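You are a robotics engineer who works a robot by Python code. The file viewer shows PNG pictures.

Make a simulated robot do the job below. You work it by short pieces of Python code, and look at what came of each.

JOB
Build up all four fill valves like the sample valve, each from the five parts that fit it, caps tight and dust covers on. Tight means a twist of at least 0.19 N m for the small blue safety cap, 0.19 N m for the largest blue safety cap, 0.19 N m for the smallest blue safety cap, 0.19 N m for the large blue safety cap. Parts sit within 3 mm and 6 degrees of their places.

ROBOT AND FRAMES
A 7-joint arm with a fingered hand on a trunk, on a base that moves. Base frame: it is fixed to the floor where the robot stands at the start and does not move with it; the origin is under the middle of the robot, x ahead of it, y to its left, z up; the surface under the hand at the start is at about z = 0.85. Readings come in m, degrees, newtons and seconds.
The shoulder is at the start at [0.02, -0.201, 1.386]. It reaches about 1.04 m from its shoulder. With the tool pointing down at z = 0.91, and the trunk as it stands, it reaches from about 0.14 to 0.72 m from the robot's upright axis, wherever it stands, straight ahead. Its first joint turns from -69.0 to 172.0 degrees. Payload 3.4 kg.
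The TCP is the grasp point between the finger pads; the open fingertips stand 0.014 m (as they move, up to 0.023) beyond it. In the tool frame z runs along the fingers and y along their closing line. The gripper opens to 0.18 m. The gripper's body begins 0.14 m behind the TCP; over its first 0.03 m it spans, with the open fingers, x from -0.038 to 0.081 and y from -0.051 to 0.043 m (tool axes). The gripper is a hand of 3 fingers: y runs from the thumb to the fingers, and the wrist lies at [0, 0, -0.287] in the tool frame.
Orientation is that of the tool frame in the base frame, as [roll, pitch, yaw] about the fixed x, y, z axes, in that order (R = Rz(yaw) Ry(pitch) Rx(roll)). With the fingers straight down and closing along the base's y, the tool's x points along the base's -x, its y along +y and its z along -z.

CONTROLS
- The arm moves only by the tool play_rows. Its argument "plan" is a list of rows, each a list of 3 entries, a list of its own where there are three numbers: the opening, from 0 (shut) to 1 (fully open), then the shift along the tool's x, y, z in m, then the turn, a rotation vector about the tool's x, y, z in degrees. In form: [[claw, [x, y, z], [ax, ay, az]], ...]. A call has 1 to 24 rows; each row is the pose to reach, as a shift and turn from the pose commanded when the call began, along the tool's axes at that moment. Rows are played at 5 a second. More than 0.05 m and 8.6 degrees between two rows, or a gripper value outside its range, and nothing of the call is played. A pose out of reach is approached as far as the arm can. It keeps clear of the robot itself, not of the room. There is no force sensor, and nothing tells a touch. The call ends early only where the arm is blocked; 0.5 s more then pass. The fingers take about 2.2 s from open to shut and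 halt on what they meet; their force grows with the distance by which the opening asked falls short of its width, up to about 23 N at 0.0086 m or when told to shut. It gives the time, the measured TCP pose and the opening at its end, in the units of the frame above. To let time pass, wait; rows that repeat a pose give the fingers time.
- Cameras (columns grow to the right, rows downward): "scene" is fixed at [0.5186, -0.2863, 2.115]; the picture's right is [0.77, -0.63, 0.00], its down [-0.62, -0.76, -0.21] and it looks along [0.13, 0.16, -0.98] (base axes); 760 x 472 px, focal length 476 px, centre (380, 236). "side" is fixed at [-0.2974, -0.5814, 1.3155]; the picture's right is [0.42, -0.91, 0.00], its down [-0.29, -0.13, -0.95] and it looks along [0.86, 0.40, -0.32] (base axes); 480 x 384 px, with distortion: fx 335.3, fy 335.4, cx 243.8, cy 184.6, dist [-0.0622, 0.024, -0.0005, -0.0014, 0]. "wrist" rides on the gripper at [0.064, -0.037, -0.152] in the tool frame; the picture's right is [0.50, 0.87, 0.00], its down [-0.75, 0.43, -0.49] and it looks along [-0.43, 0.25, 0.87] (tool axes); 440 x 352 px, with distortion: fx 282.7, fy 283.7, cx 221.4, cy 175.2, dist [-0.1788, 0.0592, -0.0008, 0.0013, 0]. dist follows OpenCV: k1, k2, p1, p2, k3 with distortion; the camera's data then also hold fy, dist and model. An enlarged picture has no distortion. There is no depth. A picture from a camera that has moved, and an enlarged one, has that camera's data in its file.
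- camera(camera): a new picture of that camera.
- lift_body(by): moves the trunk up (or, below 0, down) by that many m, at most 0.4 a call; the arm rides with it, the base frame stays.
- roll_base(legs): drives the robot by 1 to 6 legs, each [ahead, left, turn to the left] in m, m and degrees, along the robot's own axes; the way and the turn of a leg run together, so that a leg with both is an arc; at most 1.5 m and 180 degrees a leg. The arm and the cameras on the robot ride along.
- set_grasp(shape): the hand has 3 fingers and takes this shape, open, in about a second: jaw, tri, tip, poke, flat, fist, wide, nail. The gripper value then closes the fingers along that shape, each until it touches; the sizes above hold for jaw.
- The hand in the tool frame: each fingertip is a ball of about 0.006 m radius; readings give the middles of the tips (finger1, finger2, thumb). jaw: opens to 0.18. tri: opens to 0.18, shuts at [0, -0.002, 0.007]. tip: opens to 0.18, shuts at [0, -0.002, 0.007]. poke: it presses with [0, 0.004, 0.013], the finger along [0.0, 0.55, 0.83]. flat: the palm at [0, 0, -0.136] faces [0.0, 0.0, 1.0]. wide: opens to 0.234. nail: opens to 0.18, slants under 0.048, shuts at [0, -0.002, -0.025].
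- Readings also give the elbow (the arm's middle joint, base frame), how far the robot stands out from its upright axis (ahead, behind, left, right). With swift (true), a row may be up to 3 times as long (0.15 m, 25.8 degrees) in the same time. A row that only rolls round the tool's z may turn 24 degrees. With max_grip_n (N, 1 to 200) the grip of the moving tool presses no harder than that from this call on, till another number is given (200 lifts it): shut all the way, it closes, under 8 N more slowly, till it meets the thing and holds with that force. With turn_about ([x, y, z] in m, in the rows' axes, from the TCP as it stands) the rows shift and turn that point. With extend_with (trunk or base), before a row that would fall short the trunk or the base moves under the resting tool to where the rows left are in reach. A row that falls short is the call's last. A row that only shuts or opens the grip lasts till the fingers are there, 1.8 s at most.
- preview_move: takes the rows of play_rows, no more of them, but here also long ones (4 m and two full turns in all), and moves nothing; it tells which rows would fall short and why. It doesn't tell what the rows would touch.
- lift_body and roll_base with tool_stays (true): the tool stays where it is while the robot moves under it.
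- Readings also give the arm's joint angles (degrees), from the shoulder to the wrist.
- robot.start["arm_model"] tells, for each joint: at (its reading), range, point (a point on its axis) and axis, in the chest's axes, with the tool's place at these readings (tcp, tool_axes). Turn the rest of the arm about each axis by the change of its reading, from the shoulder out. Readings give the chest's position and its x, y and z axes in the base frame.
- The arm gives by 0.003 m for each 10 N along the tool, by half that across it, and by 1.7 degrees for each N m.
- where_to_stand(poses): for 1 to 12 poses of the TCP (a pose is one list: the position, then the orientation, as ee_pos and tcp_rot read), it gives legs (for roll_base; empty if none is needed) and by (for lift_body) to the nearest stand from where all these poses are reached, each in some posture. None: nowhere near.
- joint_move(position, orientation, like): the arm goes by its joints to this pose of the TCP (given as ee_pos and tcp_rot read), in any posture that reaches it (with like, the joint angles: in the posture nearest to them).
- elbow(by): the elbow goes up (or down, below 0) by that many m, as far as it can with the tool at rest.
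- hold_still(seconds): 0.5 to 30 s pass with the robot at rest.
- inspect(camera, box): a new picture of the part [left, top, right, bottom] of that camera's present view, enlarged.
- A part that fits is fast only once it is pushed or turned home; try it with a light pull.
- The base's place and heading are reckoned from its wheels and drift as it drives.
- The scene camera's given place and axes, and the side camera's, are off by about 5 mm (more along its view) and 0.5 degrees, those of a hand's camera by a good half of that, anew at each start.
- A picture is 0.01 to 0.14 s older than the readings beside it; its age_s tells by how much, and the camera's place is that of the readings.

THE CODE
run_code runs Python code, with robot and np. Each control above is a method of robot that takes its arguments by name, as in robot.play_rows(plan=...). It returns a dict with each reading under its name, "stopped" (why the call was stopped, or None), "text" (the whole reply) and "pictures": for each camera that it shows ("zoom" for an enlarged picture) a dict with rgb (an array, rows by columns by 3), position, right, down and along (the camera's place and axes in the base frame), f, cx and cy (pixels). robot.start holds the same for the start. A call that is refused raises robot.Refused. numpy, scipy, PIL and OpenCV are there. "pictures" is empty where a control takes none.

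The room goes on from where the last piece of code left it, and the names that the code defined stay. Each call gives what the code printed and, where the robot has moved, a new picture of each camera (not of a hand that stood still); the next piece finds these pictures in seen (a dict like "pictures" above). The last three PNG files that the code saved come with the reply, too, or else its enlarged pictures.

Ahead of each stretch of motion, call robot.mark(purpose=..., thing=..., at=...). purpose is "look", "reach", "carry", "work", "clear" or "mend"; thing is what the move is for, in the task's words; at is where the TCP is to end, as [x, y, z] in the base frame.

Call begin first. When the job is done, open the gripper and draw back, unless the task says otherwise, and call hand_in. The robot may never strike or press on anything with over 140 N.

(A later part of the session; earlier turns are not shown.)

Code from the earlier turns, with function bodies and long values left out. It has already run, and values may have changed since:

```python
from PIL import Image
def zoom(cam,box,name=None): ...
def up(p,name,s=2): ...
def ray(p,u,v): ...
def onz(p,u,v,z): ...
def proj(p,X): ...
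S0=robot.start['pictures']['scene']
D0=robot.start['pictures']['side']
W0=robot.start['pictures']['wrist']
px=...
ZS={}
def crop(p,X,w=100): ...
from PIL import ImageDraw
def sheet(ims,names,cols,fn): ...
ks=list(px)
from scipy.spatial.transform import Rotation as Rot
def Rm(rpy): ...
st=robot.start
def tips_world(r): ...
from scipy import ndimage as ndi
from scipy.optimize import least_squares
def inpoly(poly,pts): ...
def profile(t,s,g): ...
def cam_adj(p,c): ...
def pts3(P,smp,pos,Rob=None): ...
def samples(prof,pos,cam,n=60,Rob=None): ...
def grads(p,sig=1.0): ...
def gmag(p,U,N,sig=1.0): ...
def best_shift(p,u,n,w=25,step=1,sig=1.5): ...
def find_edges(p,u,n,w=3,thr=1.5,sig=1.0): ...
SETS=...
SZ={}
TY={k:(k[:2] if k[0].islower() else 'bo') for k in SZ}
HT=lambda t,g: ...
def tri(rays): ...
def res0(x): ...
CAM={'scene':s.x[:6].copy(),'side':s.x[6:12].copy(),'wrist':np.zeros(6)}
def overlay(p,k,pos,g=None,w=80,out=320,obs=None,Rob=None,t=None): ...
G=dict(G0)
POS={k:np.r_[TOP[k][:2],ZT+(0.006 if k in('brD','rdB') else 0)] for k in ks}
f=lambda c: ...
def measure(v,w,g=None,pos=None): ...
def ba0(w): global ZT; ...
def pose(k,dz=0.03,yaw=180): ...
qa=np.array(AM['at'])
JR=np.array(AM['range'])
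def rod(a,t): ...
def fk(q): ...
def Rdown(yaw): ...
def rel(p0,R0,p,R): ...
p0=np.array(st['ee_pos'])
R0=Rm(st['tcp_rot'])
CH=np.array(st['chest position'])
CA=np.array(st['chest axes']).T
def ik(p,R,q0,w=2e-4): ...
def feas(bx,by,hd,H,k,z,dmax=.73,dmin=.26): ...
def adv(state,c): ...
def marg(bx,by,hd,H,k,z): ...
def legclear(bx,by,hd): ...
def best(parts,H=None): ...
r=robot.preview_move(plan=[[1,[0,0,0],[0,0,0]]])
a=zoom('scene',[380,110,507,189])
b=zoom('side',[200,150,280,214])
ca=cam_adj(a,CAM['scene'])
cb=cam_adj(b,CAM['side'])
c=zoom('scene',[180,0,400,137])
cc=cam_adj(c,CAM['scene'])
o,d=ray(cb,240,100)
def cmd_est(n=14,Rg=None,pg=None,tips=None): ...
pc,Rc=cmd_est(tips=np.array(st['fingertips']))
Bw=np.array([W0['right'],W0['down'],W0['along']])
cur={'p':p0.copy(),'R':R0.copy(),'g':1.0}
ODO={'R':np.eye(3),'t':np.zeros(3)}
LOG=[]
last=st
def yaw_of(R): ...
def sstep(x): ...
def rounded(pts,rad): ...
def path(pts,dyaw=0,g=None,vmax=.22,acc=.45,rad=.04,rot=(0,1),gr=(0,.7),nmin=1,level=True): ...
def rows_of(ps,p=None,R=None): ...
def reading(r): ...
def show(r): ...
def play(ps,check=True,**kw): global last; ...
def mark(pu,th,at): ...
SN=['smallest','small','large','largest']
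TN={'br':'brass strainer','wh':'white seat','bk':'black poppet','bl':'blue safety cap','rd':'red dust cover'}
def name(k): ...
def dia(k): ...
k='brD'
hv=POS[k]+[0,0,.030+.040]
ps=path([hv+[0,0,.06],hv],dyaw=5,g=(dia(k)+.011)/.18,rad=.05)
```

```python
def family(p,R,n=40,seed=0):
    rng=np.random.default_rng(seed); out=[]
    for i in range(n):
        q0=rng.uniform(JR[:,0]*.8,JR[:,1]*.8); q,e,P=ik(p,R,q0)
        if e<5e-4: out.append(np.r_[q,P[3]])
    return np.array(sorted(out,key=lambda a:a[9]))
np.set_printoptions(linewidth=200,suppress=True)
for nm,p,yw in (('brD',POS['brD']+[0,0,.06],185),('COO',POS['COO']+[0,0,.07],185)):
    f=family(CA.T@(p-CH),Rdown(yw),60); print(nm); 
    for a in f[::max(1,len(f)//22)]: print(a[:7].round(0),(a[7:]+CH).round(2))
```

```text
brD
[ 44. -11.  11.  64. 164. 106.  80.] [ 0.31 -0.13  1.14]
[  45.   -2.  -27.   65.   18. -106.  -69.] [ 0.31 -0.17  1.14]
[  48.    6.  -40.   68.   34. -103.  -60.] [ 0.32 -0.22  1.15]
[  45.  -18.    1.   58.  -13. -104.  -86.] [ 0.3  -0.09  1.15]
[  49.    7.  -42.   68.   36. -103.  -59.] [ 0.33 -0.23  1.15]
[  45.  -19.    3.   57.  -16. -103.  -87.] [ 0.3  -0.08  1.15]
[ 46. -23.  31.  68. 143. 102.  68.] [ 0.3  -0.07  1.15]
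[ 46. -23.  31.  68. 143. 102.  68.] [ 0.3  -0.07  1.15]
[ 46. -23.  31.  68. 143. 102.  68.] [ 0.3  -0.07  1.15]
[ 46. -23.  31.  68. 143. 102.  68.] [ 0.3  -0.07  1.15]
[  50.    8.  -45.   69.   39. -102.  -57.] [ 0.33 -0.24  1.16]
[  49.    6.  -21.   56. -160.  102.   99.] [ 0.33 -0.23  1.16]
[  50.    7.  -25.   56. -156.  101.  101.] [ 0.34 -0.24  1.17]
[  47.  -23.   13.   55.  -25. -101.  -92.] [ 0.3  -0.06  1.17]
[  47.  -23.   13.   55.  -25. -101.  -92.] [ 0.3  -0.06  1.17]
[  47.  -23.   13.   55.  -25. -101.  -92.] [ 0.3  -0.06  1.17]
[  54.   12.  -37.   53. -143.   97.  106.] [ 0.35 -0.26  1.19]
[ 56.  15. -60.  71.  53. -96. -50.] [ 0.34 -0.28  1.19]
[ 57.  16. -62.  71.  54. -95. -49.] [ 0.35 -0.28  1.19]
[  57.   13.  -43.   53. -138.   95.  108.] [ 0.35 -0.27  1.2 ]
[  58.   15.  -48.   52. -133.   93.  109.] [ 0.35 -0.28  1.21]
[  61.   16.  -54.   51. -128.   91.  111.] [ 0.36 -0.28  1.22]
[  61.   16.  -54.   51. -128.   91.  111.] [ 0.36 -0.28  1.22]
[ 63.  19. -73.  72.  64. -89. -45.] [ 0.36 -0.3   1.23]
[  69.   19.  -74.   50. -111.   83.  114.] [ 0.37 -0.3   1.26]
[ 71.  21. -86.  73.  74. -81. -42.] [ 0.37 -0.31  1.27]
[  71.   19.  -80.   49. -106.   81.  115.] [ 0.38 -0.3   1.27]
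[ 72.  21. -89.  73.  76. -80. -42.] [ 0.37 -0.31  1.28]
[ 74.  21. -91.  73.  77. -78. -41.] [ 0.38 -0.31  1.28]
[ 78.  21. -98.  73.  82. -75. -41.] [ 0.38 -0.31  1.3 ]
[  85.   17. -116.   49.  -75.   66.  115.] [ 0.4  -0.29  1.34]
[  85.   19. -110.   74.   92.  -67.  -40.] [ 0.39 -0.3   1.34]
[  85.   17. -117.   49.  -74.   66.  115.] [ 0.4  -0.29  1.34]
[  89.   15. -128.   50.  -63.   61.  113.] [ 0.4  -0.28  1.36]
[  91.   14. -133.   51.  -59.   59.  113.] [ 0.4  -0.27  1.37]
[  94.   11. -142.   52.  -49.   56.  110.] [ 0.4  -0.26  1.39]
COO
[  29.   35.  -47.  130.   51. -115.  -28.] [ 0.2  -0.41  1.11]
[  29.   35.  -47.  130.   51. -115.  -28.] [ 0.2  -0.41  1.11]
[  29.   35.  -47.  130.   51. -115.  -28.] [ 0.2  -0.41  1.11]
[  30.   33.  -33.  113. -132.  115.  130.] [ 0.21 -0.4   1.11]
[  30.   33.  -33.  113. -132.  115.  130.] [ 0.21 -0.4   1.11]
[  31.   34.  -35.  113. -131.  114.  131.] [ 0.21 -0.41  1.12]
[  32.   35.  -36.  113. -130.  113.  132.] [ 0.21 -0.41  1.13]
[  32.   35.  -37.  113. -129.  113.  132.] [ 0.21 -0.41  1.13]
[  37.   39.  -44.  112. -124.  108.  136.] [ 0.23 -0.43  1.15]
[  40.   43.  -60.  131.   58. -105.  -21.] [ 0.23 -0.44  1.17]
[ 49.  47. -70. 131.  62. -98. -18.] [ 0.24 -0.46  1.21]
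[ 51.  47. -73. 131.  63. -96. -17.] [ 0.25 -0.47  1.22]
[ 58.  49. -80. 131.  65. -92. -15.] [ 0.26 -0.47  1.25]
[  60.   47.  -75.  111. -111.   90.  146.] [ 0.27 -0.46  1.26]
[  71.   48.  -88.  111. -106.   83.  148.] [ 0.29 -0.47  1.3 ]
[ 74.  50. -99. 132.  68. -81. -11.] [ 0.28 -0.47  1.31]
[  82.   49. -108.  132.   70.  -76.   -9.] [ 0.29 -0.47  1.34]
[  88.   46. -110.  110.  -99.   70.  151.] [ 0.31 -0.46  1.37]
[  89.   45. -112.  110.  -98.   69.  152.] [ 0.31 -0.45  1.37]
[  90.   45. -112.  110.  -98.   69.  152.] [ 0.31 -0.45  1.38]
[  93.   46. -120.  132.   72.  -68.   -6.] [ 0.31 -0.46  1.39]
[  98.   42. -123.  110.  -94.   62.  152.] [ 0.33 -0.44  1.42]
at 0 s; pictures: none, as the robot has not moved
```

```python
hv2=POS['brD']+[0,0,.145]
for yw,q7 in ((185,115),(305,-5)):
    q1,e,P=ik(CA.T@(hv2-CH),Rdown(yw),[80,22,-85,55,-105,78,q7]); print(q1.round(0),e,(P[3]+CH).round(2))
    for t in np.linspace(0,1,7):
        x,Rc_,P,A=fk(qa+(q1-qa)*t); print((x+CH).round(3),Rc_[:,2].round(2),(P[3]+CH).round(2))
```

```text
[ 79.  22. -84.  55. -99.  86. 118.] 2.0367902637287978e-08 [ 0.38 -0.31  1.32]
[ 0.313 -0.408  1.154] [ 0.   -0.01 -1.  ] [ 0.01 -0.54  1.57]
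[ 0.368 -0.426  1.109] [ 0.08  0.14 -0.99] [ 0.02 -0.58  1.47]
[ 0.426 -0.405  1.049] [ 0.09  0.26 -0.96] [ 0.06 -0.58  1.37]
[ 0.49  -0.343  0.997] [ 0.04  0.33 -0.94] [ 0.14 -0.56  1.3 ]
[ 0.552 -0.257  0.967] [-0.02  0.32 -0.95] [ 0.24 -0.5   1.27]
[ 0.608 -0.167  0.968] [-0.06  0.2  -0.98] [ 0.32 -0.41  1.28]
[ 0.661 -0.09   1.003] [ 0.  0. -1.] [ 0.38 -0.31  1.32]
[ 79.  22. -84.  55. -99.  86.  -2.] 2.0403565475567888e-08 [ 0.38 -0.31  1.32]
[ 0.313 -0.408  1.154] [ 0.   -0.01 -1.  ] [ 0.01 -0.54  1.57]
[ 0.368 -0.426  1.109] [ 0.08  0.14 -0.99] [ 0.02 -0.58  1.47]
[ 0.426 -0.405  1.049] [ 0.09  0.26 -0.96] [ 0.06 -0.58  1.37]
[ 0.49  -0.343  0.997] [ 0.04  0.33 -0.94] [ 0.14 -0.56  1.3 ]
[ 0.552 -0.257  0.967] [-0.02  0.32 -0.95] [ 0.24 -0.5   1.27]
[ 0.608 -0.167  0.968] [-0.06  0.2  -0.98] [ 0.32 -0.41  1.28]
[ 0.661 -0.09   1.003] [ 0.  0. -1.] [ 0.38 -0.31  1.32]
at 0 s; pictures: none, as the robot has not moved
```

```python
k='brD'; hv2=POS[k]+[0,0,.15]; hv=POS[k]+[0,0,.070]
mark('reach',name(k),hv)
r=robot.joint_move(position=[float(x) for x in hv2],orientation=[180,0,-55],like=[79,22,-84,55,-99,86,-2])
cur.update(p=hv2.copy(),R=Rdown(305)); show(r); LOG.append((dict(cur),{a:b for a,b in r.items() if a!='pictures'}))
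VW1={}
def wzoom(X,p,hw=37,hh=29.5):
    u,v=proj(p,X)[0]
    u=min(max(u,hw),440-hw); v=min(max(v,hh),352-hh)
    return zoom('wrist',[int(u-hw),int(v-hh),int(u-hw)+int(2*hw),int(v-hh)+int(2*hh)])
W1=robot.camera(camera='wrist')['pictures']['wrist']; W1full=zoom('wrist',[0,0,440,352]); R1=r
for kk in ks:
    X=POS[kk]+[0,0,.015]; u,v=proj(W1,X)[0]
    c_=np.dot(X-W1['position'],W1['along'])/np.linalg.norm(X-W1['position'])
    if 10<u<430 and 10<v<342 and c_>.65: VW1[kk]=wzoom(X,W1)
print(list(VW1))
ps=path([hv],g=(dia(k)+.011)/.18,nmin=8,gr=(0,.9))
r=play(ps); print(r['text'])
```

```text
t 5.0 stopped None read-exp mm [1.1 1.4 0.6] deg [ 0.11  0.2  -0.1 ] open 0.1801 q [79.1, 21.9, -82.8, 57.0, -100.3, 86.9, -0.2] elb [0.3818, -0.3125, 1.3201]
['brC', 'brD', 'whC', 'whD', 'rdC', 'rdD', 'HEL', 'FUE', 'VEN', 'COO']
t 7.3 stopped None read-exp mm [-1.   0.2  0.7] deg [ 0.11  0.2  -0.1 ] open 0.0464 q [73.4, 19.7, -84.3, 51.6, -102.4, 80.2, -2.7] elb [0.3784, -0.2999, 1.2851]
clock: 7.3
ee_pos: [0.6587, -0.0876, 0.9263]
tcp_rot: [179.9, 0.2, -55.1]
opening: 0.0464
shape: jaw
fingertips: [[0.026, 0.0151, 0.0062], [-0.0264, 0.0151, 0.0075], [-0.0008, -0.0274, 0.0068]]
joint angles: [73.4, 19.7, -84.3, 51.6, -102.4, 80.2, -2.7]
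elbow: [0.3784, -0.2999, 1.2851]
joints allow a turn about the tool's z of: [180.0, -160.0]
trunk travel left (down, up): [-0.491, 0.051]
robot x, y, heading: [0.0019, 0.003, -0.4]
stands out: [0.752, 0.255, 0.238, 0.379]
chest position: [0.0054, -0.0044, 1.3861]
chest axes: [[1.0, 0.0, -0.0052], [0.0, 1.0, 0.0032], [0.0052, -0.0032, 1.0]]
at 7 s; pictures: scene, wrist, side, 300_zoom.png, 301_zoom.png, 302_zoom.png
```

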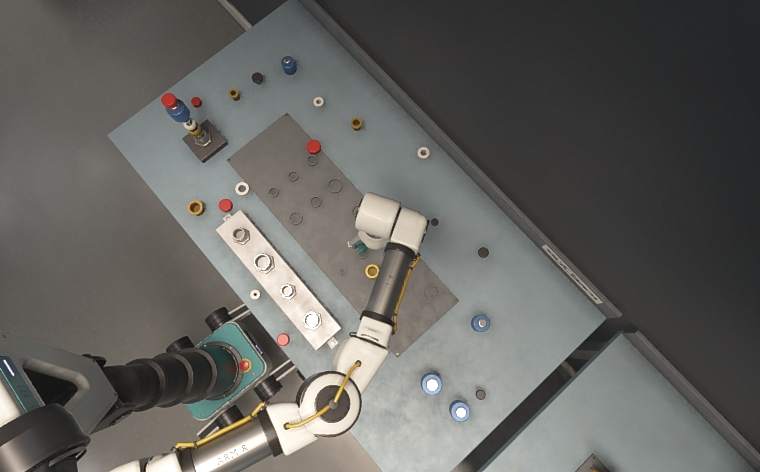

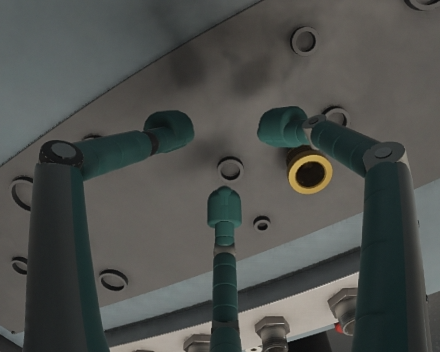

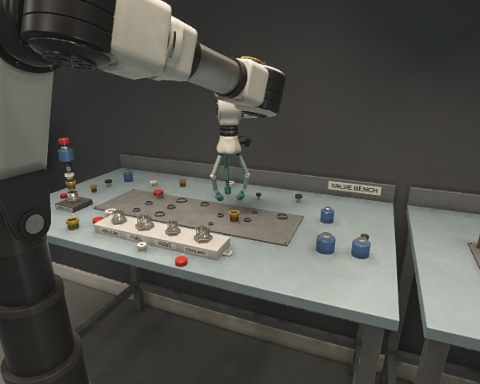

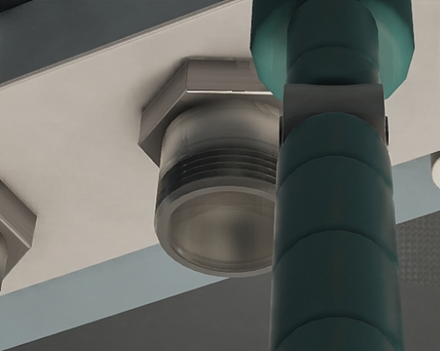

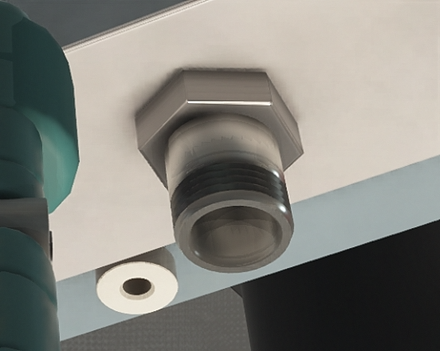

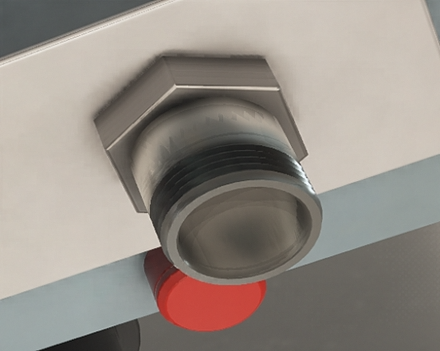

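```python
im=Image.fromarray(W1full['rgb']).resize((880,704),Image.LANCZOS); d=ImageDraw.Draw(im)
for kk in VW1:
    u,v=proj(cam_adj(W1full,CAM['wrist']),POS[kk]+[0,0,HT(TY[kk],G)])[0]*2; d.ellipse([u-3,v-3,u+3,v+3],fill=(0,255,0))
im.save('a.png')
Sn=seen['scene']
diff=np.abs(ndi.gaussian_filter(Sn['rgb'].astype(float),(1,1,0))-ndi.gaussian_filter(S0['rgb'].astype(float),(1,1,0))).max(2)
for kk,(u,v) in px.items(): print(kk,int(diff[v-9:v+10,u-9:u+10].max()),end='; ')
print(onz(cam_adj(Sn,CAM['scene']),372.3,271.3,.886))
```

```text
brA 1; brB 3; brC 1; brD 119; whA 1; whB 1; whC 1; whD 8; bkA 1; bkB 87; bkC 10; bkD 2; blA 1; blB 3; blC 21; blD 4; rdA 2; rdB 2; rdC 2; rdD 14; HEL 1; FUE 3; VEN 9; COO 9; [ 0.60873003 -0.1310915   0.886     ]
at 7 s; pictures: a.png
```

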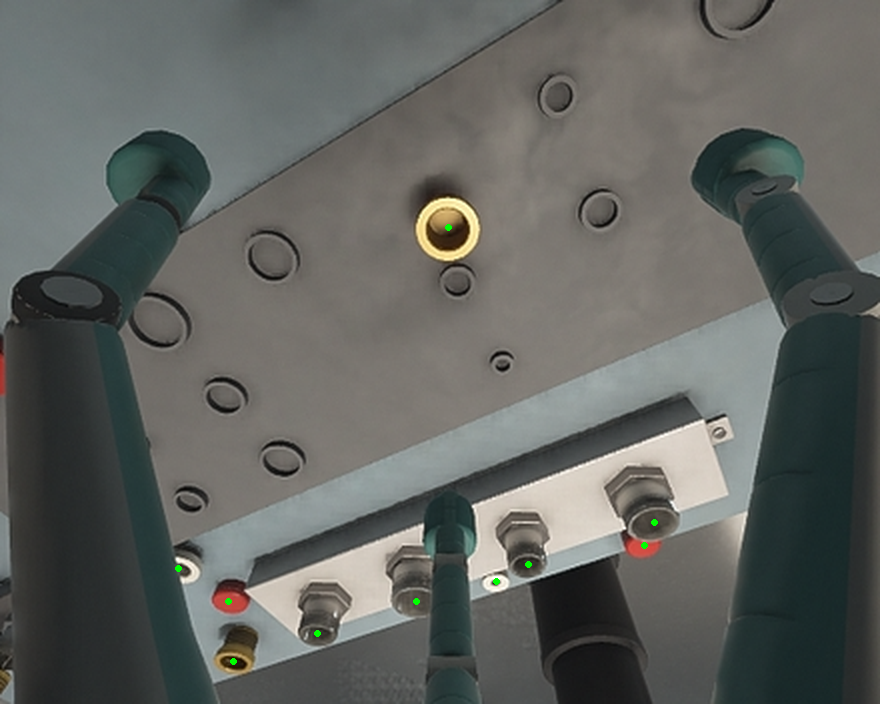

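```python
W2=seen['wrist']; R2=last
def basis(p):
    B=np.array([p['right'],p['down'],p['along']]).T; u,_,vt=np.linalg.svd(B); return u@vt
for W,r in ((W0,st),(W1,R1),(W2,R2)):
    R=Rm(r['tcp_rot']); print((R.T@(W['position']-r['ee_pos'])).round(4),(basis(W).T@R).round(4).tolist())
brD_old=POS['brD'].copy()
POS['brD']=np.r_[0.6087,-0.1311,brD_old[2]]
zw=wzoom(POS['brD']+[0,0,.02],W2,45,36)
def fzoom(cam,X):
    P=cam_adj(S0 if cam=='scene' else D0,CAM[cam]); hw,hh=(63,39) if cam=='scene' else (40,32)
    H,W=P['rgb'].shape[:2]; u,v=proj(P,X)[0]
    u=int(min(max(u,hw),W-hw)); v=int(min(max(v,hh),H-hh))
    return zoom(cam,[u-hw,v-hh,u+hw,v+hh])
zd=fzoom('side',cur['p']+[0,0,-.01]); zs=fzoom('scene',POS['brD']+[0,0,.02])
im=Image.fromarray(zd['rgb']).resize((1440,1152),Image.LANCZOS); d=ImageDraw.Draw(im)
for t in tips_world(last):
    p=cam_adj(zd,CAM['side']); uu,vv=proj(p,t)[0]*3; rr=3*0.006*p['f']/np.dot(t-p['position'],p['along']); d.ellipse([uu-rr,vv-rr,uu+rr,vv+rr],outline=(255,0,0))
im.save('a.png')
zf=zoom('wrist',[130,80,340,248]); 
im=Image.fromarray(zf['rgb']).resize((1100,880),Image.LANCZOS); d=ImageDraw.Draw(im)
for t in tips_world(last):
    p=cam_adj(zf,CAM['wrist']); uu,vv=proj(p,t)[0]*2.5; rr=2.5*0.006*p['f']/np.dot(t-p['position'],p['along']); d.ellipse([uu-rr,vv-rr,uu+rr,vv+rr],outline=(255,0,0))
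im.save('b.png')
```

```text
[ 0.0644 -0.0373 -0.1535] [[0.4984, 0.867, -0.0005], [-0.7534, 0.4328, -0.495], [-0.4289, 0.2471, 0.8689]]
[ 0.065  -0.0352 -0.1533] [[0.4998, 0.8661, 0.0021], [-0.7536, 0.436, -0.4919], [-0.427, 0.2443, 0.8707]]
[ 0.0649 -0.0362 -0.1528] [[0.4996, 0.8663, -0.0003], [-0.7548, 0.4351, -0.4909], [-0.4251, 0.2455, 0.8712]]
at 7 s; pictures: a.png, b.png
```

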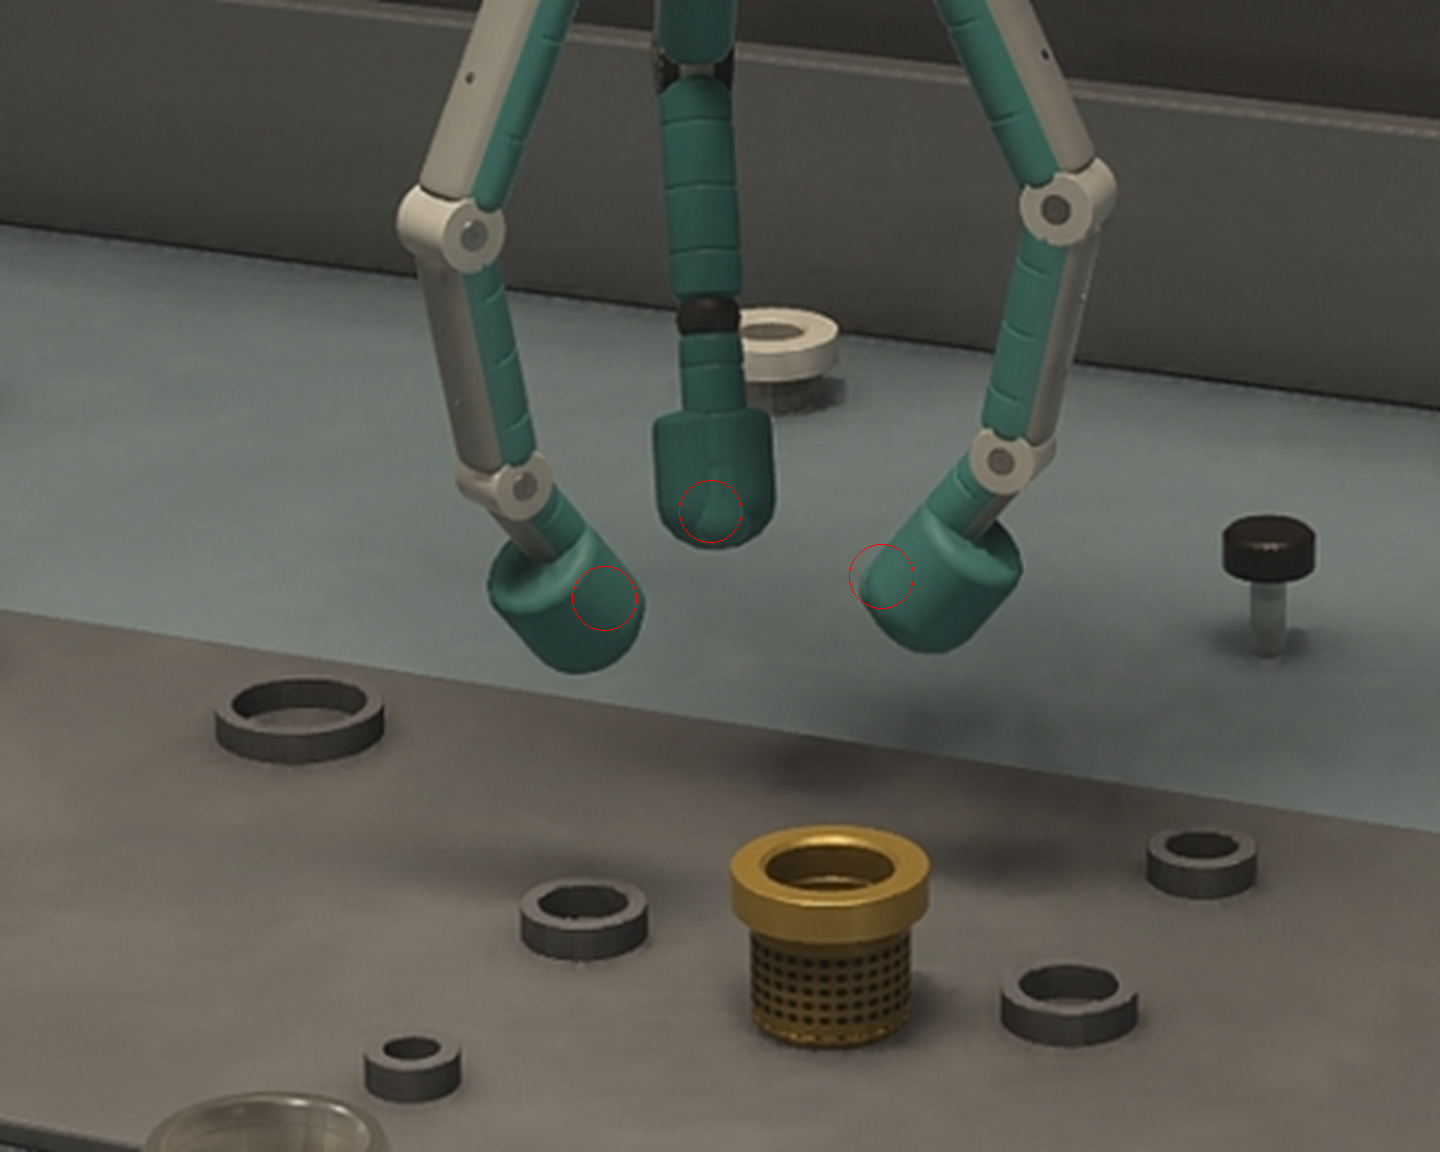

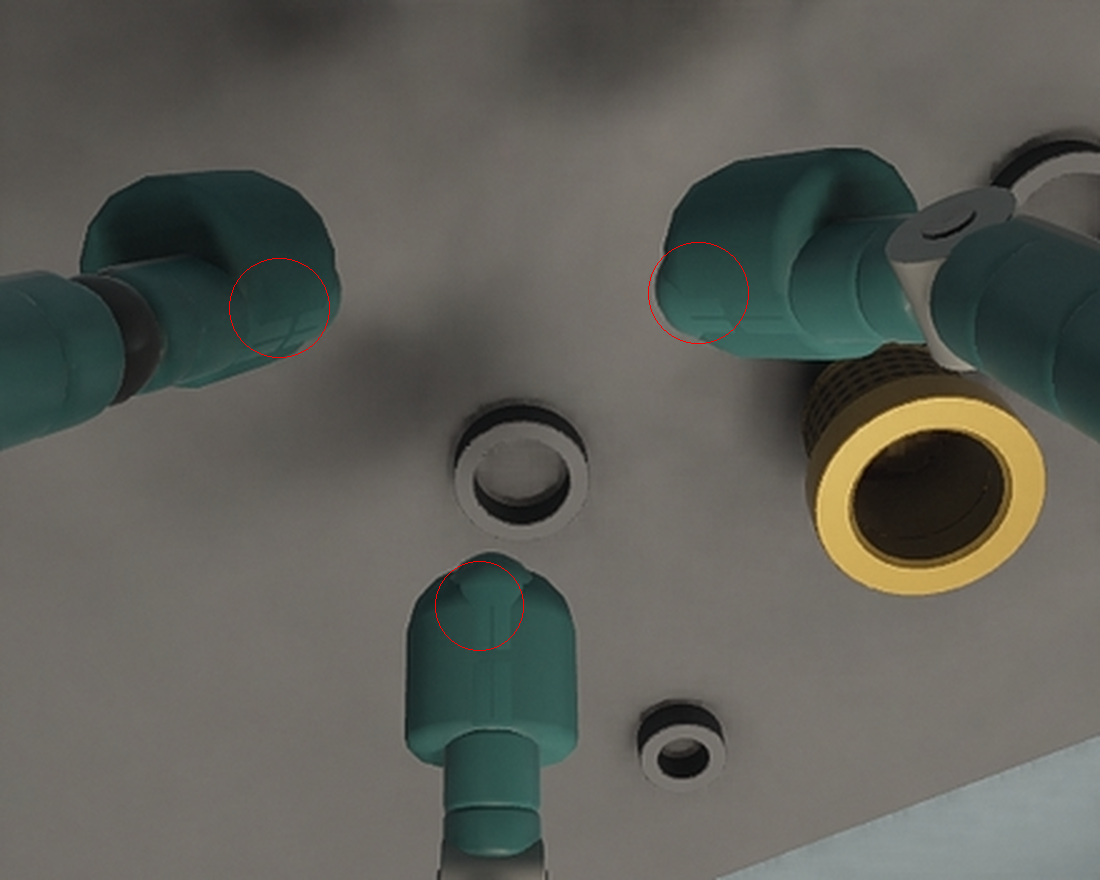

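```python
def tealmask(p):
    if '_teal' not in p:
        I=ndi.gaussian_filter(p['rgb'].astype(np.float32),(1,1,0)); r,g,b=I[...,0],I[...,1],I[...,2]
        m=(g>r*1.38+2)&(g>b*.98)
        p['_teal']=ndi.binary_dilation(ndi.binary_opening(m,iterations=2),iterations=5)
    return p['_teal']
def adj(p,cam):
    grads(p); grads(p,1.5); tealmask(p); return cam_adj(p,CAM[cam])
def usable(p,u):
    H,W=p['rgb'].shape[:2]; ins=(u[:,0]>4)&(u[:,0]<W-4)&(u[:,1]>4)&(u[:,1]<H-4)
    ui=np.clip(u.astype(int),0,[W-1,H-1]); return ins&~p['_teal'][ui[:,1],ui[:,0]]
def tiltR(a): return Rot.from_rotvec(np.radians([a[0],a[1],0])).as_matrix()
def fit_obj(prof,pics,pos0,sz=5.,sxy=10.,st_=0.01,search=30,ws=(5,3,2,2),filt=None,tilt0=(0,0),wts=None):
    """place (and tilt) of one part from the pictures; priors in mm and degrees"""
    pos0=np.array(pos0,float); x=np.r_[0,0,0,tilt0].astype(float); pr=np.array([sxy,sxy,sz,st_,st_]); xp=x.copy()
    Pf=prof[0]; top=np.array([0,0,max(z for r,z in Pf)/1000])
    place=lambda x:(pos0+x[:3]/1000+top-tiltR(x[3:])@top,tiltR(x[3:]))
    wts=wts or [1]*len(pics)
    def smp(p):
        pos,Rb=place(x); S,u,n=samples(prof,pos,p,n=90,Rob=Rb); ok=usable(p,u)
        if filt is not None: ok&=filt(p,S,pts3(Pf,S,pos,Rb),u)
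        return S[ok],u[ok],n[ok]
    if search:
        tg=[]
        for p in pics:
            S,u,n=smp(p); s1=best_shift(p,u,n,w=search,step=2); tg.append(proj(p,pos0+top)[0]+s1)
        f=lambda y: np.r_[np.concatenate([proj(p,pos0+top+y/1000)[0]-t for p,t in zip(pics,tg)]),y/np.array([sxy,sxy,min(sz,1.)])]
        x[:3]=least_squares(f,np.zeros(3)).x
    for w in ws:
        ob=[]
        for p,wt in zip(pics,wts):
            S,u,n=smp(p); e,ok,m=find_edges(p,u,n,w); ob.append((p,S[ok],e[ok],n[ok],np.minimum(1,m[ok]/6)*wt))
        def res(y):
            pos,Rb=place(y)
            return np.r_[np.concatenate([((proj(p,pts3(Pf,S,pos,Rb))-e)*n).sum(1)*m*.5 for p,S,e,n,m in ob]),(y-xp)/pr]
        s=least_squares(res,x,loss='soft_l1',f_scale=.3); x=s.x
    pos,Rb=place(x)
    return dict(pos=pos,R=Rb,tilt=x[3:],top=pos+Rb@top,rms=2*np.sqrt(np.mean(s.fun[:-5]**2)),n=len(s.fun)-5,prof=prof,pics=pics)
def ov(fits,p,out=440,w=None):
    U=[]
    for f in fits:
        S,u,n=samples(f['prof'],f['pos'],p,Rob=f['R']); U.append(u)
    u=np.concatenate(U); c=((u.min(0)+u.max(0))/2).astype(int)
    if w is None: w=int(np.abs(u-c).max()*1.25)+5
    im=Image.fromarray(p['rgb']).crop((c[0]-w,c[1]-w,c[0]+w,c[1]+w)).resize((out,out),Image.BICUBIC); d=ImageDraw.Draw(im)
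    for uu,col in zip(U,((0,255,0),(255,0,255),(0,255,255))):
        for q in (uu-c+w)*out/(2*w): d.ellipse([q[0]-.7,q[1]-.7,q[0]+.7,q[1]+.7],fill=col)
    return im
PR=lambda k: profile(TY[k],SZ[k],G)
def pf(n,f): print(n,'pos',(f['pos']*1000).round(2),'tilt',f['tilt'].round(2),'rms %.2f n %d'%(f['rms'],f['n']))
zd2=fzoom('side',POS['brD']+[0,0,.015])
a,b,c=adj(zs,'scene'),adj(zd2,'side'),adj(zw,'wrist')
f1=fit_obj(PR('brD'),[a,b],POS['brD'],search=12); pf('fixed',f1)
f2=fit_obj(PR('brD'),[c],f1['pos']); pf('wrist',f2)
ims=[ov([f1],a),ov([f1],b),ov([f2],c)]
for kk in ('brD','brC','rdC','whD','HEL','VEN','COO'):
    P0=brD_old if kk=='brD' else POS[kk]; p=adj(VW1[kk],'wrist')
    f=fit_obj(PR(kk),[p],P0,search=12,sz=5 if kk=='brD' else .01); print(kk,((f['pos']-P0)*1000).round(2),round(f['rms'],2))
    if kk in('brD','VEN','COO'): ims.append(ov([f],p))
sheet(ims,['']*6,3,'a.png')
```

```text
fixed pos [ 609.26 -130.62  853.02] tilt [0. 0.] rms 0.85 n 408
wrist pos [ 601.63 -133.6   853.28] tilt [ 0. -0.] rms 0.80 n 57
brD [-0.18  0.96 -0.37] 1.0
brC [ 0.24 -0.    0.  ] 0.64
rdC [ 0.31 -0.14 -0.  ] 0.29
whD [ 0.79  0.44 -0.  ] 0.4
HEL [ 0.48 -0.01 -0.  ] 0.36
VEN [ 0.39  0.73 -0.  ] 0.44
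COO [ 0.29  1.08 -0.  ] 0.42
at 7 s; pictures: a.png
```

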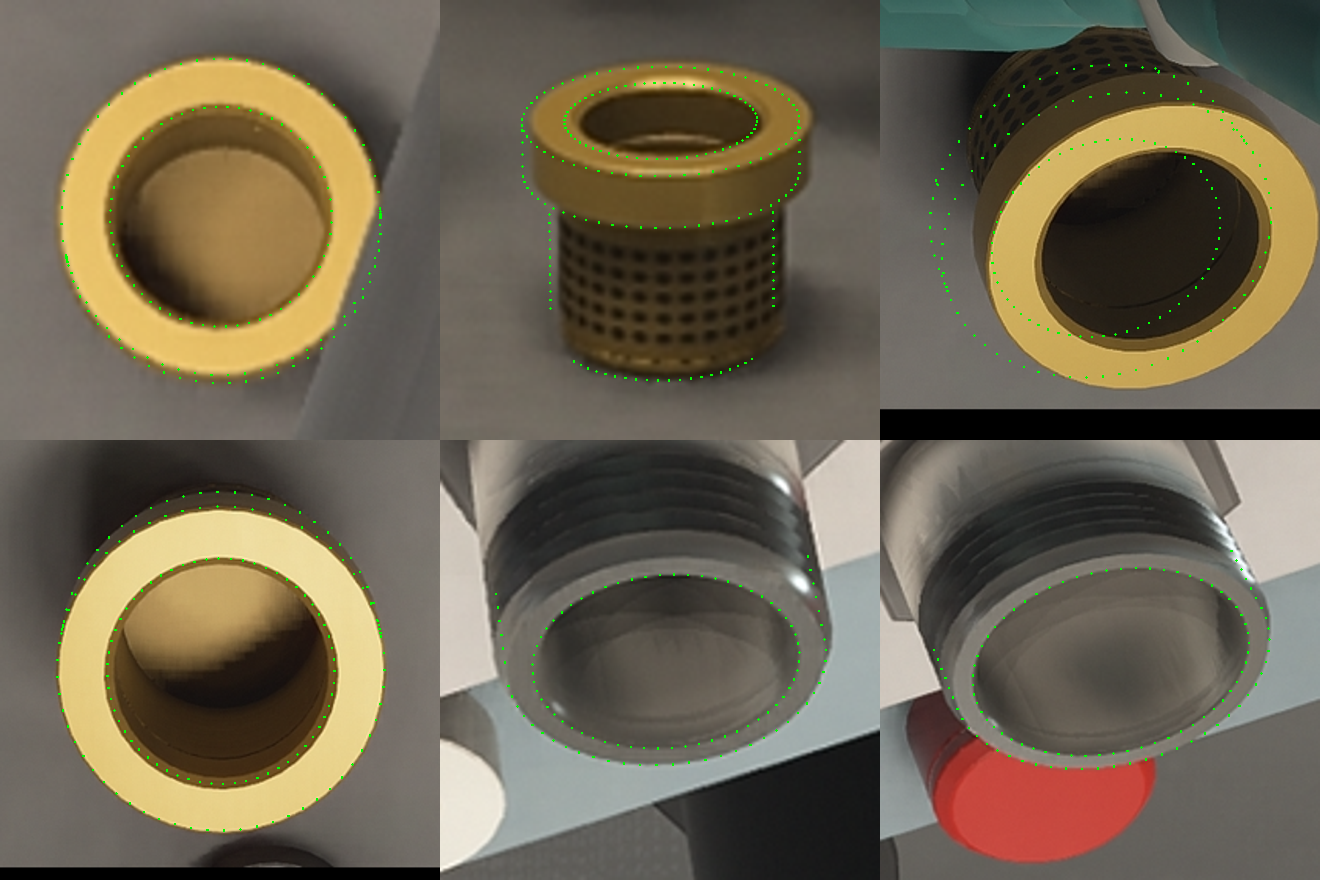

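```python
r=robot.camera(camera='wrist'); W2b=r['pictures']['wrist']; print(r['text'],W2b['age_s'],zs['age_s'],zw['age_s'],zd2['age_s'])
zw=wzoom(POS['brD']+[-.008,-.006,.02],W2b,45,36); zs=fzoom('scene',POS['brD']+[0,0,.02]); zd2=fzoom('side',POS['brD']+[0,0,.015])
a,b,c=adj(zs,'scene'),adj(zd2,'side'),adj(zw,'wrist'); ims=[]
for nm,p,sr in (('scene',a,30),('side',b,20),('wrist',c,80)):
    f=fit_obj(PR('brD'),[p],POS['brD'],sz=.01,search=sr); pf(nm,f); ims.append(ov([f],p))
sheet(ims,['']*3,3,'a.png')
```

```text
taken 0.019 0.111 0.019 0.086
scene pos [ 609.   -130.73  855.61] tilt [ 0. -0.] rms 0.66 n 205
side pos [ 604.83 -134.31  855.61] tilt [ 0. -0.] rms 0.73 n 280
wrist pos [ 599.31 -137.45  855.61] tilt [ 0. -0.] rms 0.99 n 163
at 7 s; pictures: a.png
```

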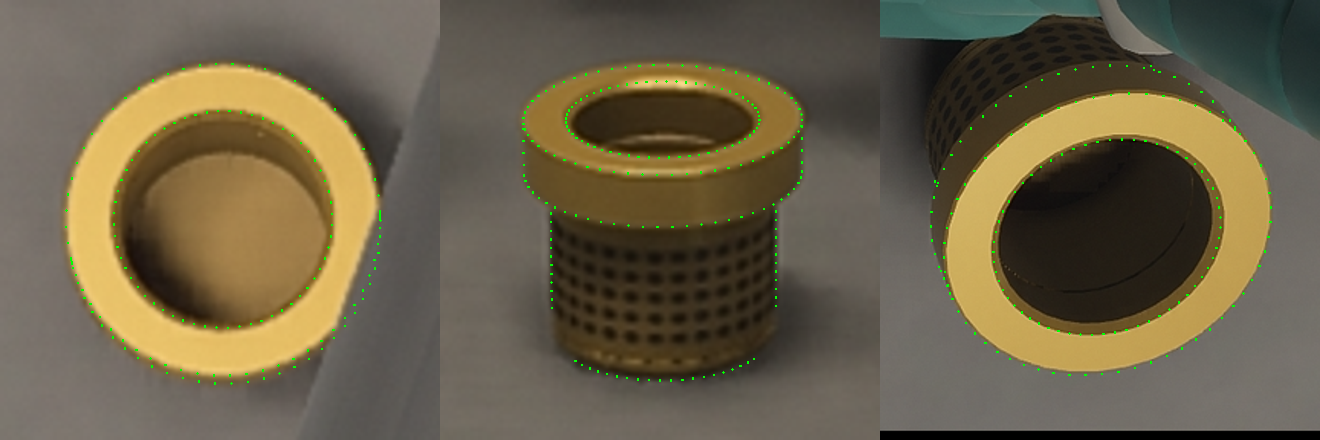

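```python
mark('look',name('brD'),cur['p'])
r=robot.hold_still(seconds=1.0); last=r; show(r); print(r['fingertips'])
Sn=robot.camera(camera='scene')['pictures']['scene']
z=zoom('scene',[310,230,437,309])
```

```text
t 8.3 stopped None read-exp mm [-1.   0.2  0.8] deg [ 0.11  0.2  -0.1 ] open 0.0451 q [73.4, 19.7, -84.3, 51.6, -102.4, 80.2, -2.6] elb [0.3784, -0.2999, 1.2851]
[[0.0265, 0.0146, 0.0079], [-0.0261, 0.0148, 0.0079], [-0.0001, -0.03, 0.0077]]
at 8 s; pictures: scene, wrist, side, 317_zoom.png
```

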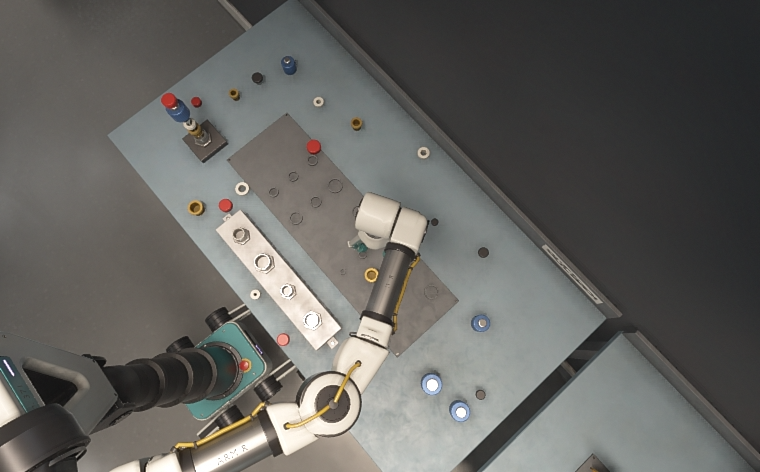

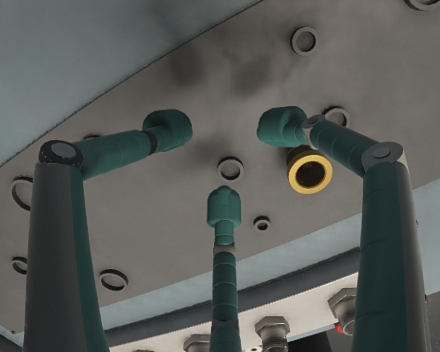

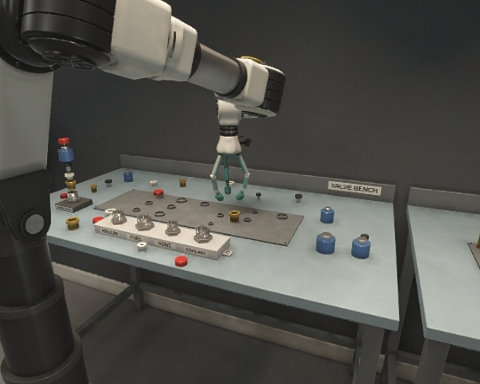

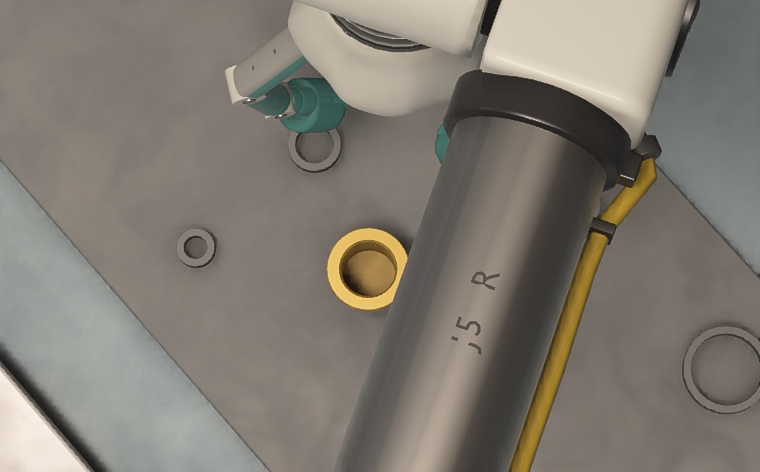

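```python
W3=seen['wrist']; R3=last; P0=np.r_[0.5993,-0.1375,POS['brD'][2]]
zw=wzoom(P0+[0,0,.02],W3,45,36); zs=fzoom('scene',P0+[0,0,.02]); zd2=fzoom('side',P0+[0,0,.015])
a,b,c=adj(zs,'scene'),adj(zd2,'side'),adj(zw,'wrist'); ims=[]
for nm,p,sr in (('scene',a,20),('side',b,20),('wrist',c,30)):
    f=fit_obj(PR('brD'),[p],P0,sz=.01,search=sr); pf(nm,f); ims.append(ov([f],p))
f=fit_obj(PR('brD'),[c],P0,sz=5); pf('wrist free',f)
f=fit_obj(PR('brD'),[a,b],P0,sz=5,search=10); pf('fixed free',f)
print(W2['position'],W3['position'],basis(W2).T@basis(W3))
sheet(ims,['']*3,3,'a.png')
up(zw,'b.png',2)
```

```text
scene pos [ 601.32 -137.28  855.61] tilt [ 0. -0.] rms 0.57 n 184
side pos [ 601.19 -137.2   855.61] tilt [-0. -0.] rms 0.76 n 280
wrist pos [ 599.25 -137.71  855.61] tilt [ 0. -0.] rms 1.09 n 172
wrist free pos [ 598.05 -137.91  853.47] tilt [-0. -0.] rms 0.73 n 141
fixed free pos [ 601.3  -137.21  855.57] tilt [ 0. -0.] rms 0.71 n 465
[ 0.726  -0.1204  1.0788] [ 0.726  -0.1205  1.079 ] [[ 0.99999992  0.00002291 -0.00040738]
 [-0.00002293  1.         -0.0000457 ]
 [ 0.00040738  0.00004571  0.99999992]]
at 8 s; pictures: a.png, b.png
```

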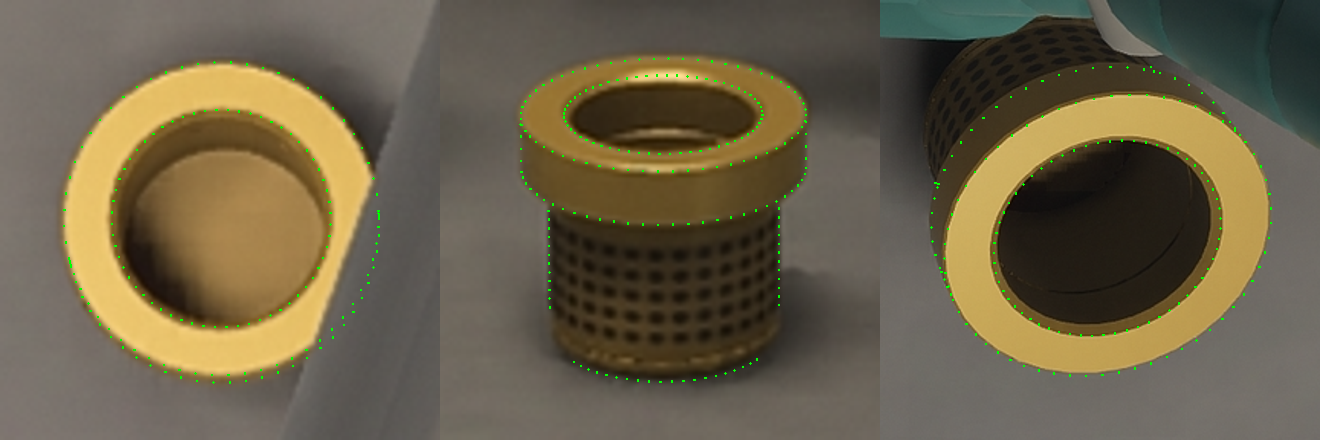

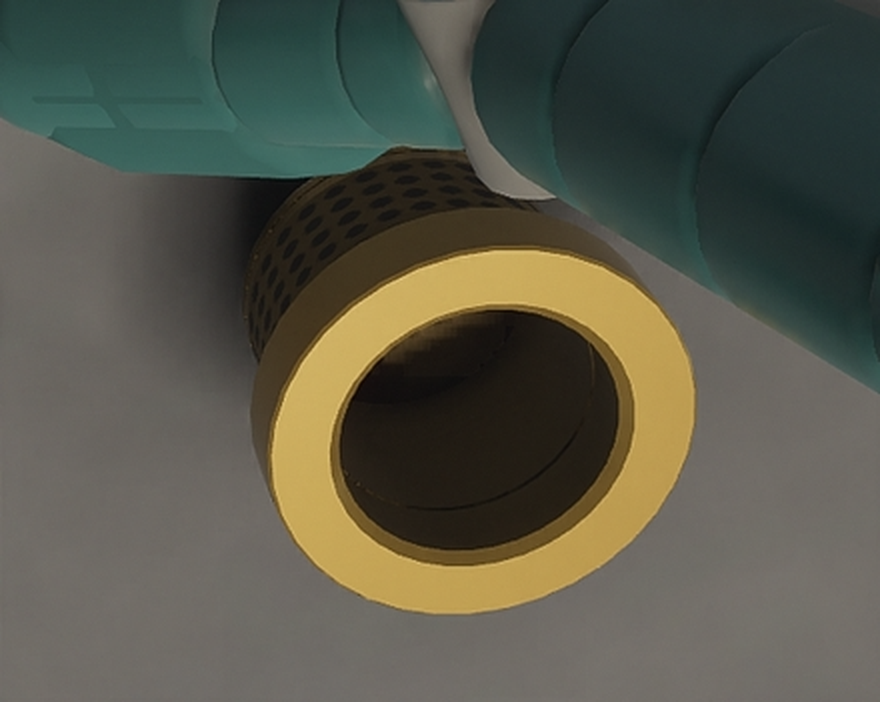

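```python
rpx=[(313,160),(293,177),(274,192),(335,186),(316,202),(296,218),(358,211),(362,254),(342,272),(406,265),(386,282),(431,291)]
ZM=POS['rdB'][2]
def ringprof(Ro,Ri,H=6.): return [(Ri,0),(Ro,0),(Ro,H),(Ri,H)],[0,1,2,3],[(1,2)]
RING={}; ims=[]
for i,uv in enumerate(rpx):
    X=onz(cam_adj(S0,CAM['scene']),uv[0]+.3,uv[1]+.3,ZM+.006)-[0,0,.006]
    zs_=fzoom('scene',X) if i not in(6,7,9,10) else ZS['brD']
    zd_=fzoom('side',X)
    p=adj(zs_,'scene'); bst=None
    for Ro in np.arange(7,21,.5):
        S,u,n=samples(ringprof(Ro,Ro-3),X,p); sh=best_shift(p,u,n,w=6)
        sc=np.sqrt(gmag(p,u+sh,n,1.0)).mean()
        if bst is None or sc>bst[0]: bst=(sc,Ro)
    Ro=bst[1]; f=fit_obj(ringprof(Ro,Ro-3),[p,adj(zd_,'side')],X,sz=.01,search=6,ws=(2,2))
    RING['r%d'%i]=dict(pos=f['pos'],Ro=Ro,zs=zs_,zd=zd_); print(i,Ro,f['pos'].round(4),round(f['rms'],2))
    ims+= [ov([f],p,220),ov([f],f['pics'][1],220)]
sheet(ims,[str(i//2) for i in range(24)],6,'a.png')
# wrist enlargements of rings and bodies from this pose
VW3={'brD':zw}
for kk,X in [(a,b['pos']) for a,b in RING.items()]+[(b,POS[b]+[0,0,.025]) for b in SETS]:
    u,v=proj(W3,X)[0]; c_=np.dot(X-W3['position'],W3['along'])/np.linalg.norm(X-W3['position'])
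    if 12<u<428 and 12<v<345 and c_>.65: VW3[kk]=wzoom(X,W3)
print(list(VW3))
```

```text
0 15.0 [0.6752 0.221  0.8556] 0.72
1 13.0 [0.6047 0.2164 0.8556] 0.89
2 13.5 [0.5355 0.2145 0.8556] 0.69
3 20.5 [0.6797 0.1231 0.8556] 0.77
4 15.5 [0.6099 0.1199 0.8556] 0.7
5 17.5 [0.5401 0.1167 0.8556] 0.66
6 17.0 [0.6843 0.0254 0.8556] 0.76
7 11.5 [ 0.6192 -0.0754  0.8556] 0.81
8 8.0 [ 0.5493 -0.0788  0.8556] 0.77
9 10.5 [ 0.6935 -0.1701  0.8556] 0.87
10 12.5 [ 0.6238 -0.1732  0.8556] 0.83
11 19.0 [ 0.6981 -0.2679  0.8556] 0.75
['brD', 'r1', 'r2', 'r3', 'r4', 'r5', 'r6', 'r7', 'r8', 'r9', 'r10', 'COO']
at 8 s; pictures: a.png
```

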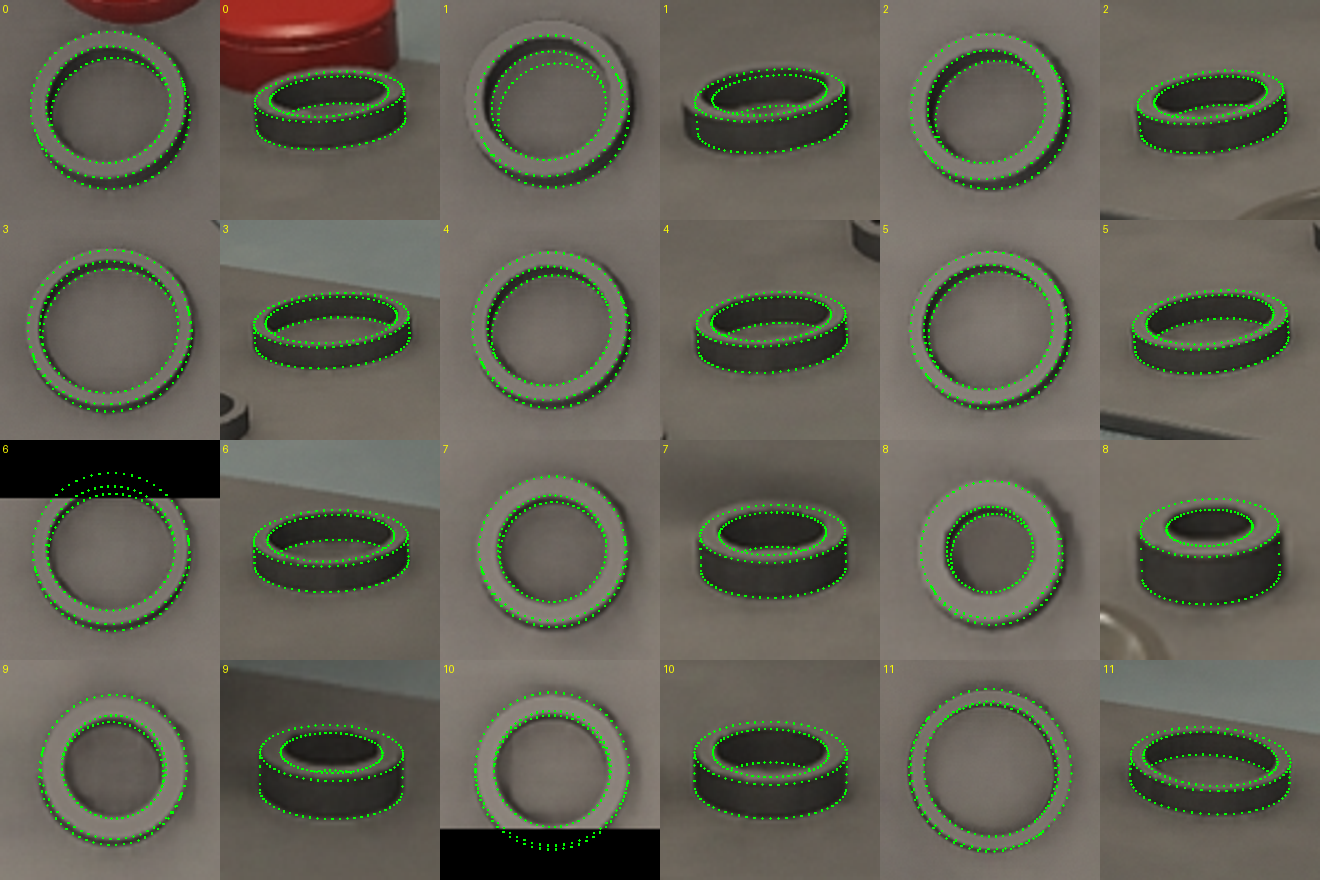

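```python
X=RING['r1']['pos']+[-.0005,.001,0]; RING['r1']['Ro']=14.4
f=fit_obj(ringprof(14.4,11.4),[adj(RING['r1']['zs'],'scene'),adj(RING['r1']['zd'],'side')],X,sz=.01,search=6,ws=(2,2)); RING['r1']['pos']=f['pos']; print(f['pos'],f['rms'])
POS['brD']=np.array([.6013,-.13722,POS['brD'][2]])
def lm(k): return (ringprof(RING[k]['Ro'],RING[k]['Ro']-3),RING[k]['pos']) if k in RING else (PR(k),POS[k])
def fit_cam(items,c0,pr=(2,2,2,.3,.3,.3),search=20,ws=(4,3,2),verbose=False):
    """items: (picture, profile, place); gives the camera's correction"""
    c=np.array(c0,float); pr=np.array(pr,float)
    for p,_,_2 in items: adj(p,'wrist')
    if search:
        tg=[]
        for p,prof,X in items:
            q=cam_adj(p,c); S,u,n=samples(prof,X,q); ok=usable(q,u)
            if ok.sum()>25: tg.append((p,X,proj(q,X)[0]+best_shift(q,u[ok],n[ok],w=search,step=2)))
        c=least_squares(lambda y:np.r_[np.concatenate([proj(cam_adj(p,y),X)[0]-t for p,X,t in tg])/1.5,(y-c0)/pr],c,loss='soft_l1').x
    for w in ws:
        ob=[]
        for p,prof,X in items:
            q=cam_adj(p,c); S,u,n=samples(prof,X,q); ok=usable(q,u); S,u,n=S[ok],u[ok],n[ok]
            e,ok,m=find_edges(q,u,n,w); ob.append((p,pts3(prof[0],S[ok],X),e[ok],n[ok],np.minimum(1,m[ok]/6)))
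        s=least_squares(lambda y:np.r_[np.concatenate([((proj(cam_adj(p,y),Q)-e)*n).sum(1)*m*.3 for p,Q,e,n,m in ob]),(y-c0)/pr],c,loss='soft_l1',f_scale=.3); c=s.x
    if verbose: print([round(float(np.sqrt(np.mean((((proj(cam_adj(p,c),Q)-e)*n).sum(1))**2))),1) for p,Q,e,n,m in ob])
    return c
c3=fit_cam([(p,*lm(k)) for k,p in VW3.items() if k not in('COO','r1','r3','r6')],CAM['wrist'],verbose=True)
c1=fit_cam([(VW1[k],PR(k),brD_old if k=='brD' else POS[k]) for k in ('brD','brC','rdC','whD','HEL','VEN','COO')],CAM['wrist'],verbose=True)
print(CAM['wrist'].round(2),c1.round(2),c3.round(2))
for W,cc_,r,cmd in ((W0,CAM['wrist'],st,pc),(W1,c1,R1,hv2),(W3,c3,R3,hv)):
    q=cam_adj(W,cc_); R=Rm(r['tcp_rot']); print('cam-read',(R.T@(q['position']-r['ee_pos'])*1000).round(1),'cam-cmd',(R.T@(q['position']-cmd)*1000).round(1),(basis(q).T@R).round(4).tolist())
ims=[]
for k,p in VW3.items():
    prof,X=lm(k); ims.append(ov([dict(prof=prof,pos=X,R=np.eye(3))],cam_adj(p,c3),300))
sheet(ims,list(VW3),4,'a.png')
```

```text
[0.60529067 0.2177267  0.85561401] 0.6874781111205607
numpy/_core/fromnumeric.py:3860: RuntimeWarning: Mean of empty slice.
  return _methods._mean(a, axis=axis, dtype=dtype,
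numpy/_core/_methods.py:144: RuntimeWarning: invalid value encountered in scalar divide
  ret = ret.dtype.type(ret / rcount)
[1.1, nan, nan, 1.0, 0.8, 0.8, 0.9, 1.1]
[1.1, 0.7, 0.5, 0.5, 0.5, 0.6, 0.7]
[-0.94 -1.06 -0.68  0.34 -0.21  0.1 ] [-0.15 -1.81 -1.42  0.28 -0.21  0.13] [-2.05 -2.02 -2.43  0.35 -0.3  -0.03]
cam-read [  65.1  -38.7 -153.6] cam-cmd [  64.3  -40.9 -152.4] [[0.4955, 0.8686, 0.0018], [-0.7568, 0.4328, -0.4899], [-0.4263, 0.2414, 0.8718]]
cam-read [  66.9  -36.5 -153.6] cam-cmd [  66.3  -38.3 -154.2] [[0.4965, 0.868, 0.0043], [-0.7568, 0.4353, -0.4876], [-0.4251, 0.2389, 0.8731]]
cam-read [  66.5  -39.4 -154. ] cam-cmd [  65.7  -38.7 -154.8] [[0.4976, 0.8674, 0.0048], [-0.7571, 0.437, -0.4856], [-0.4233, 0.2379, 0.8742]]
at 8 s; pictures: a.png
```

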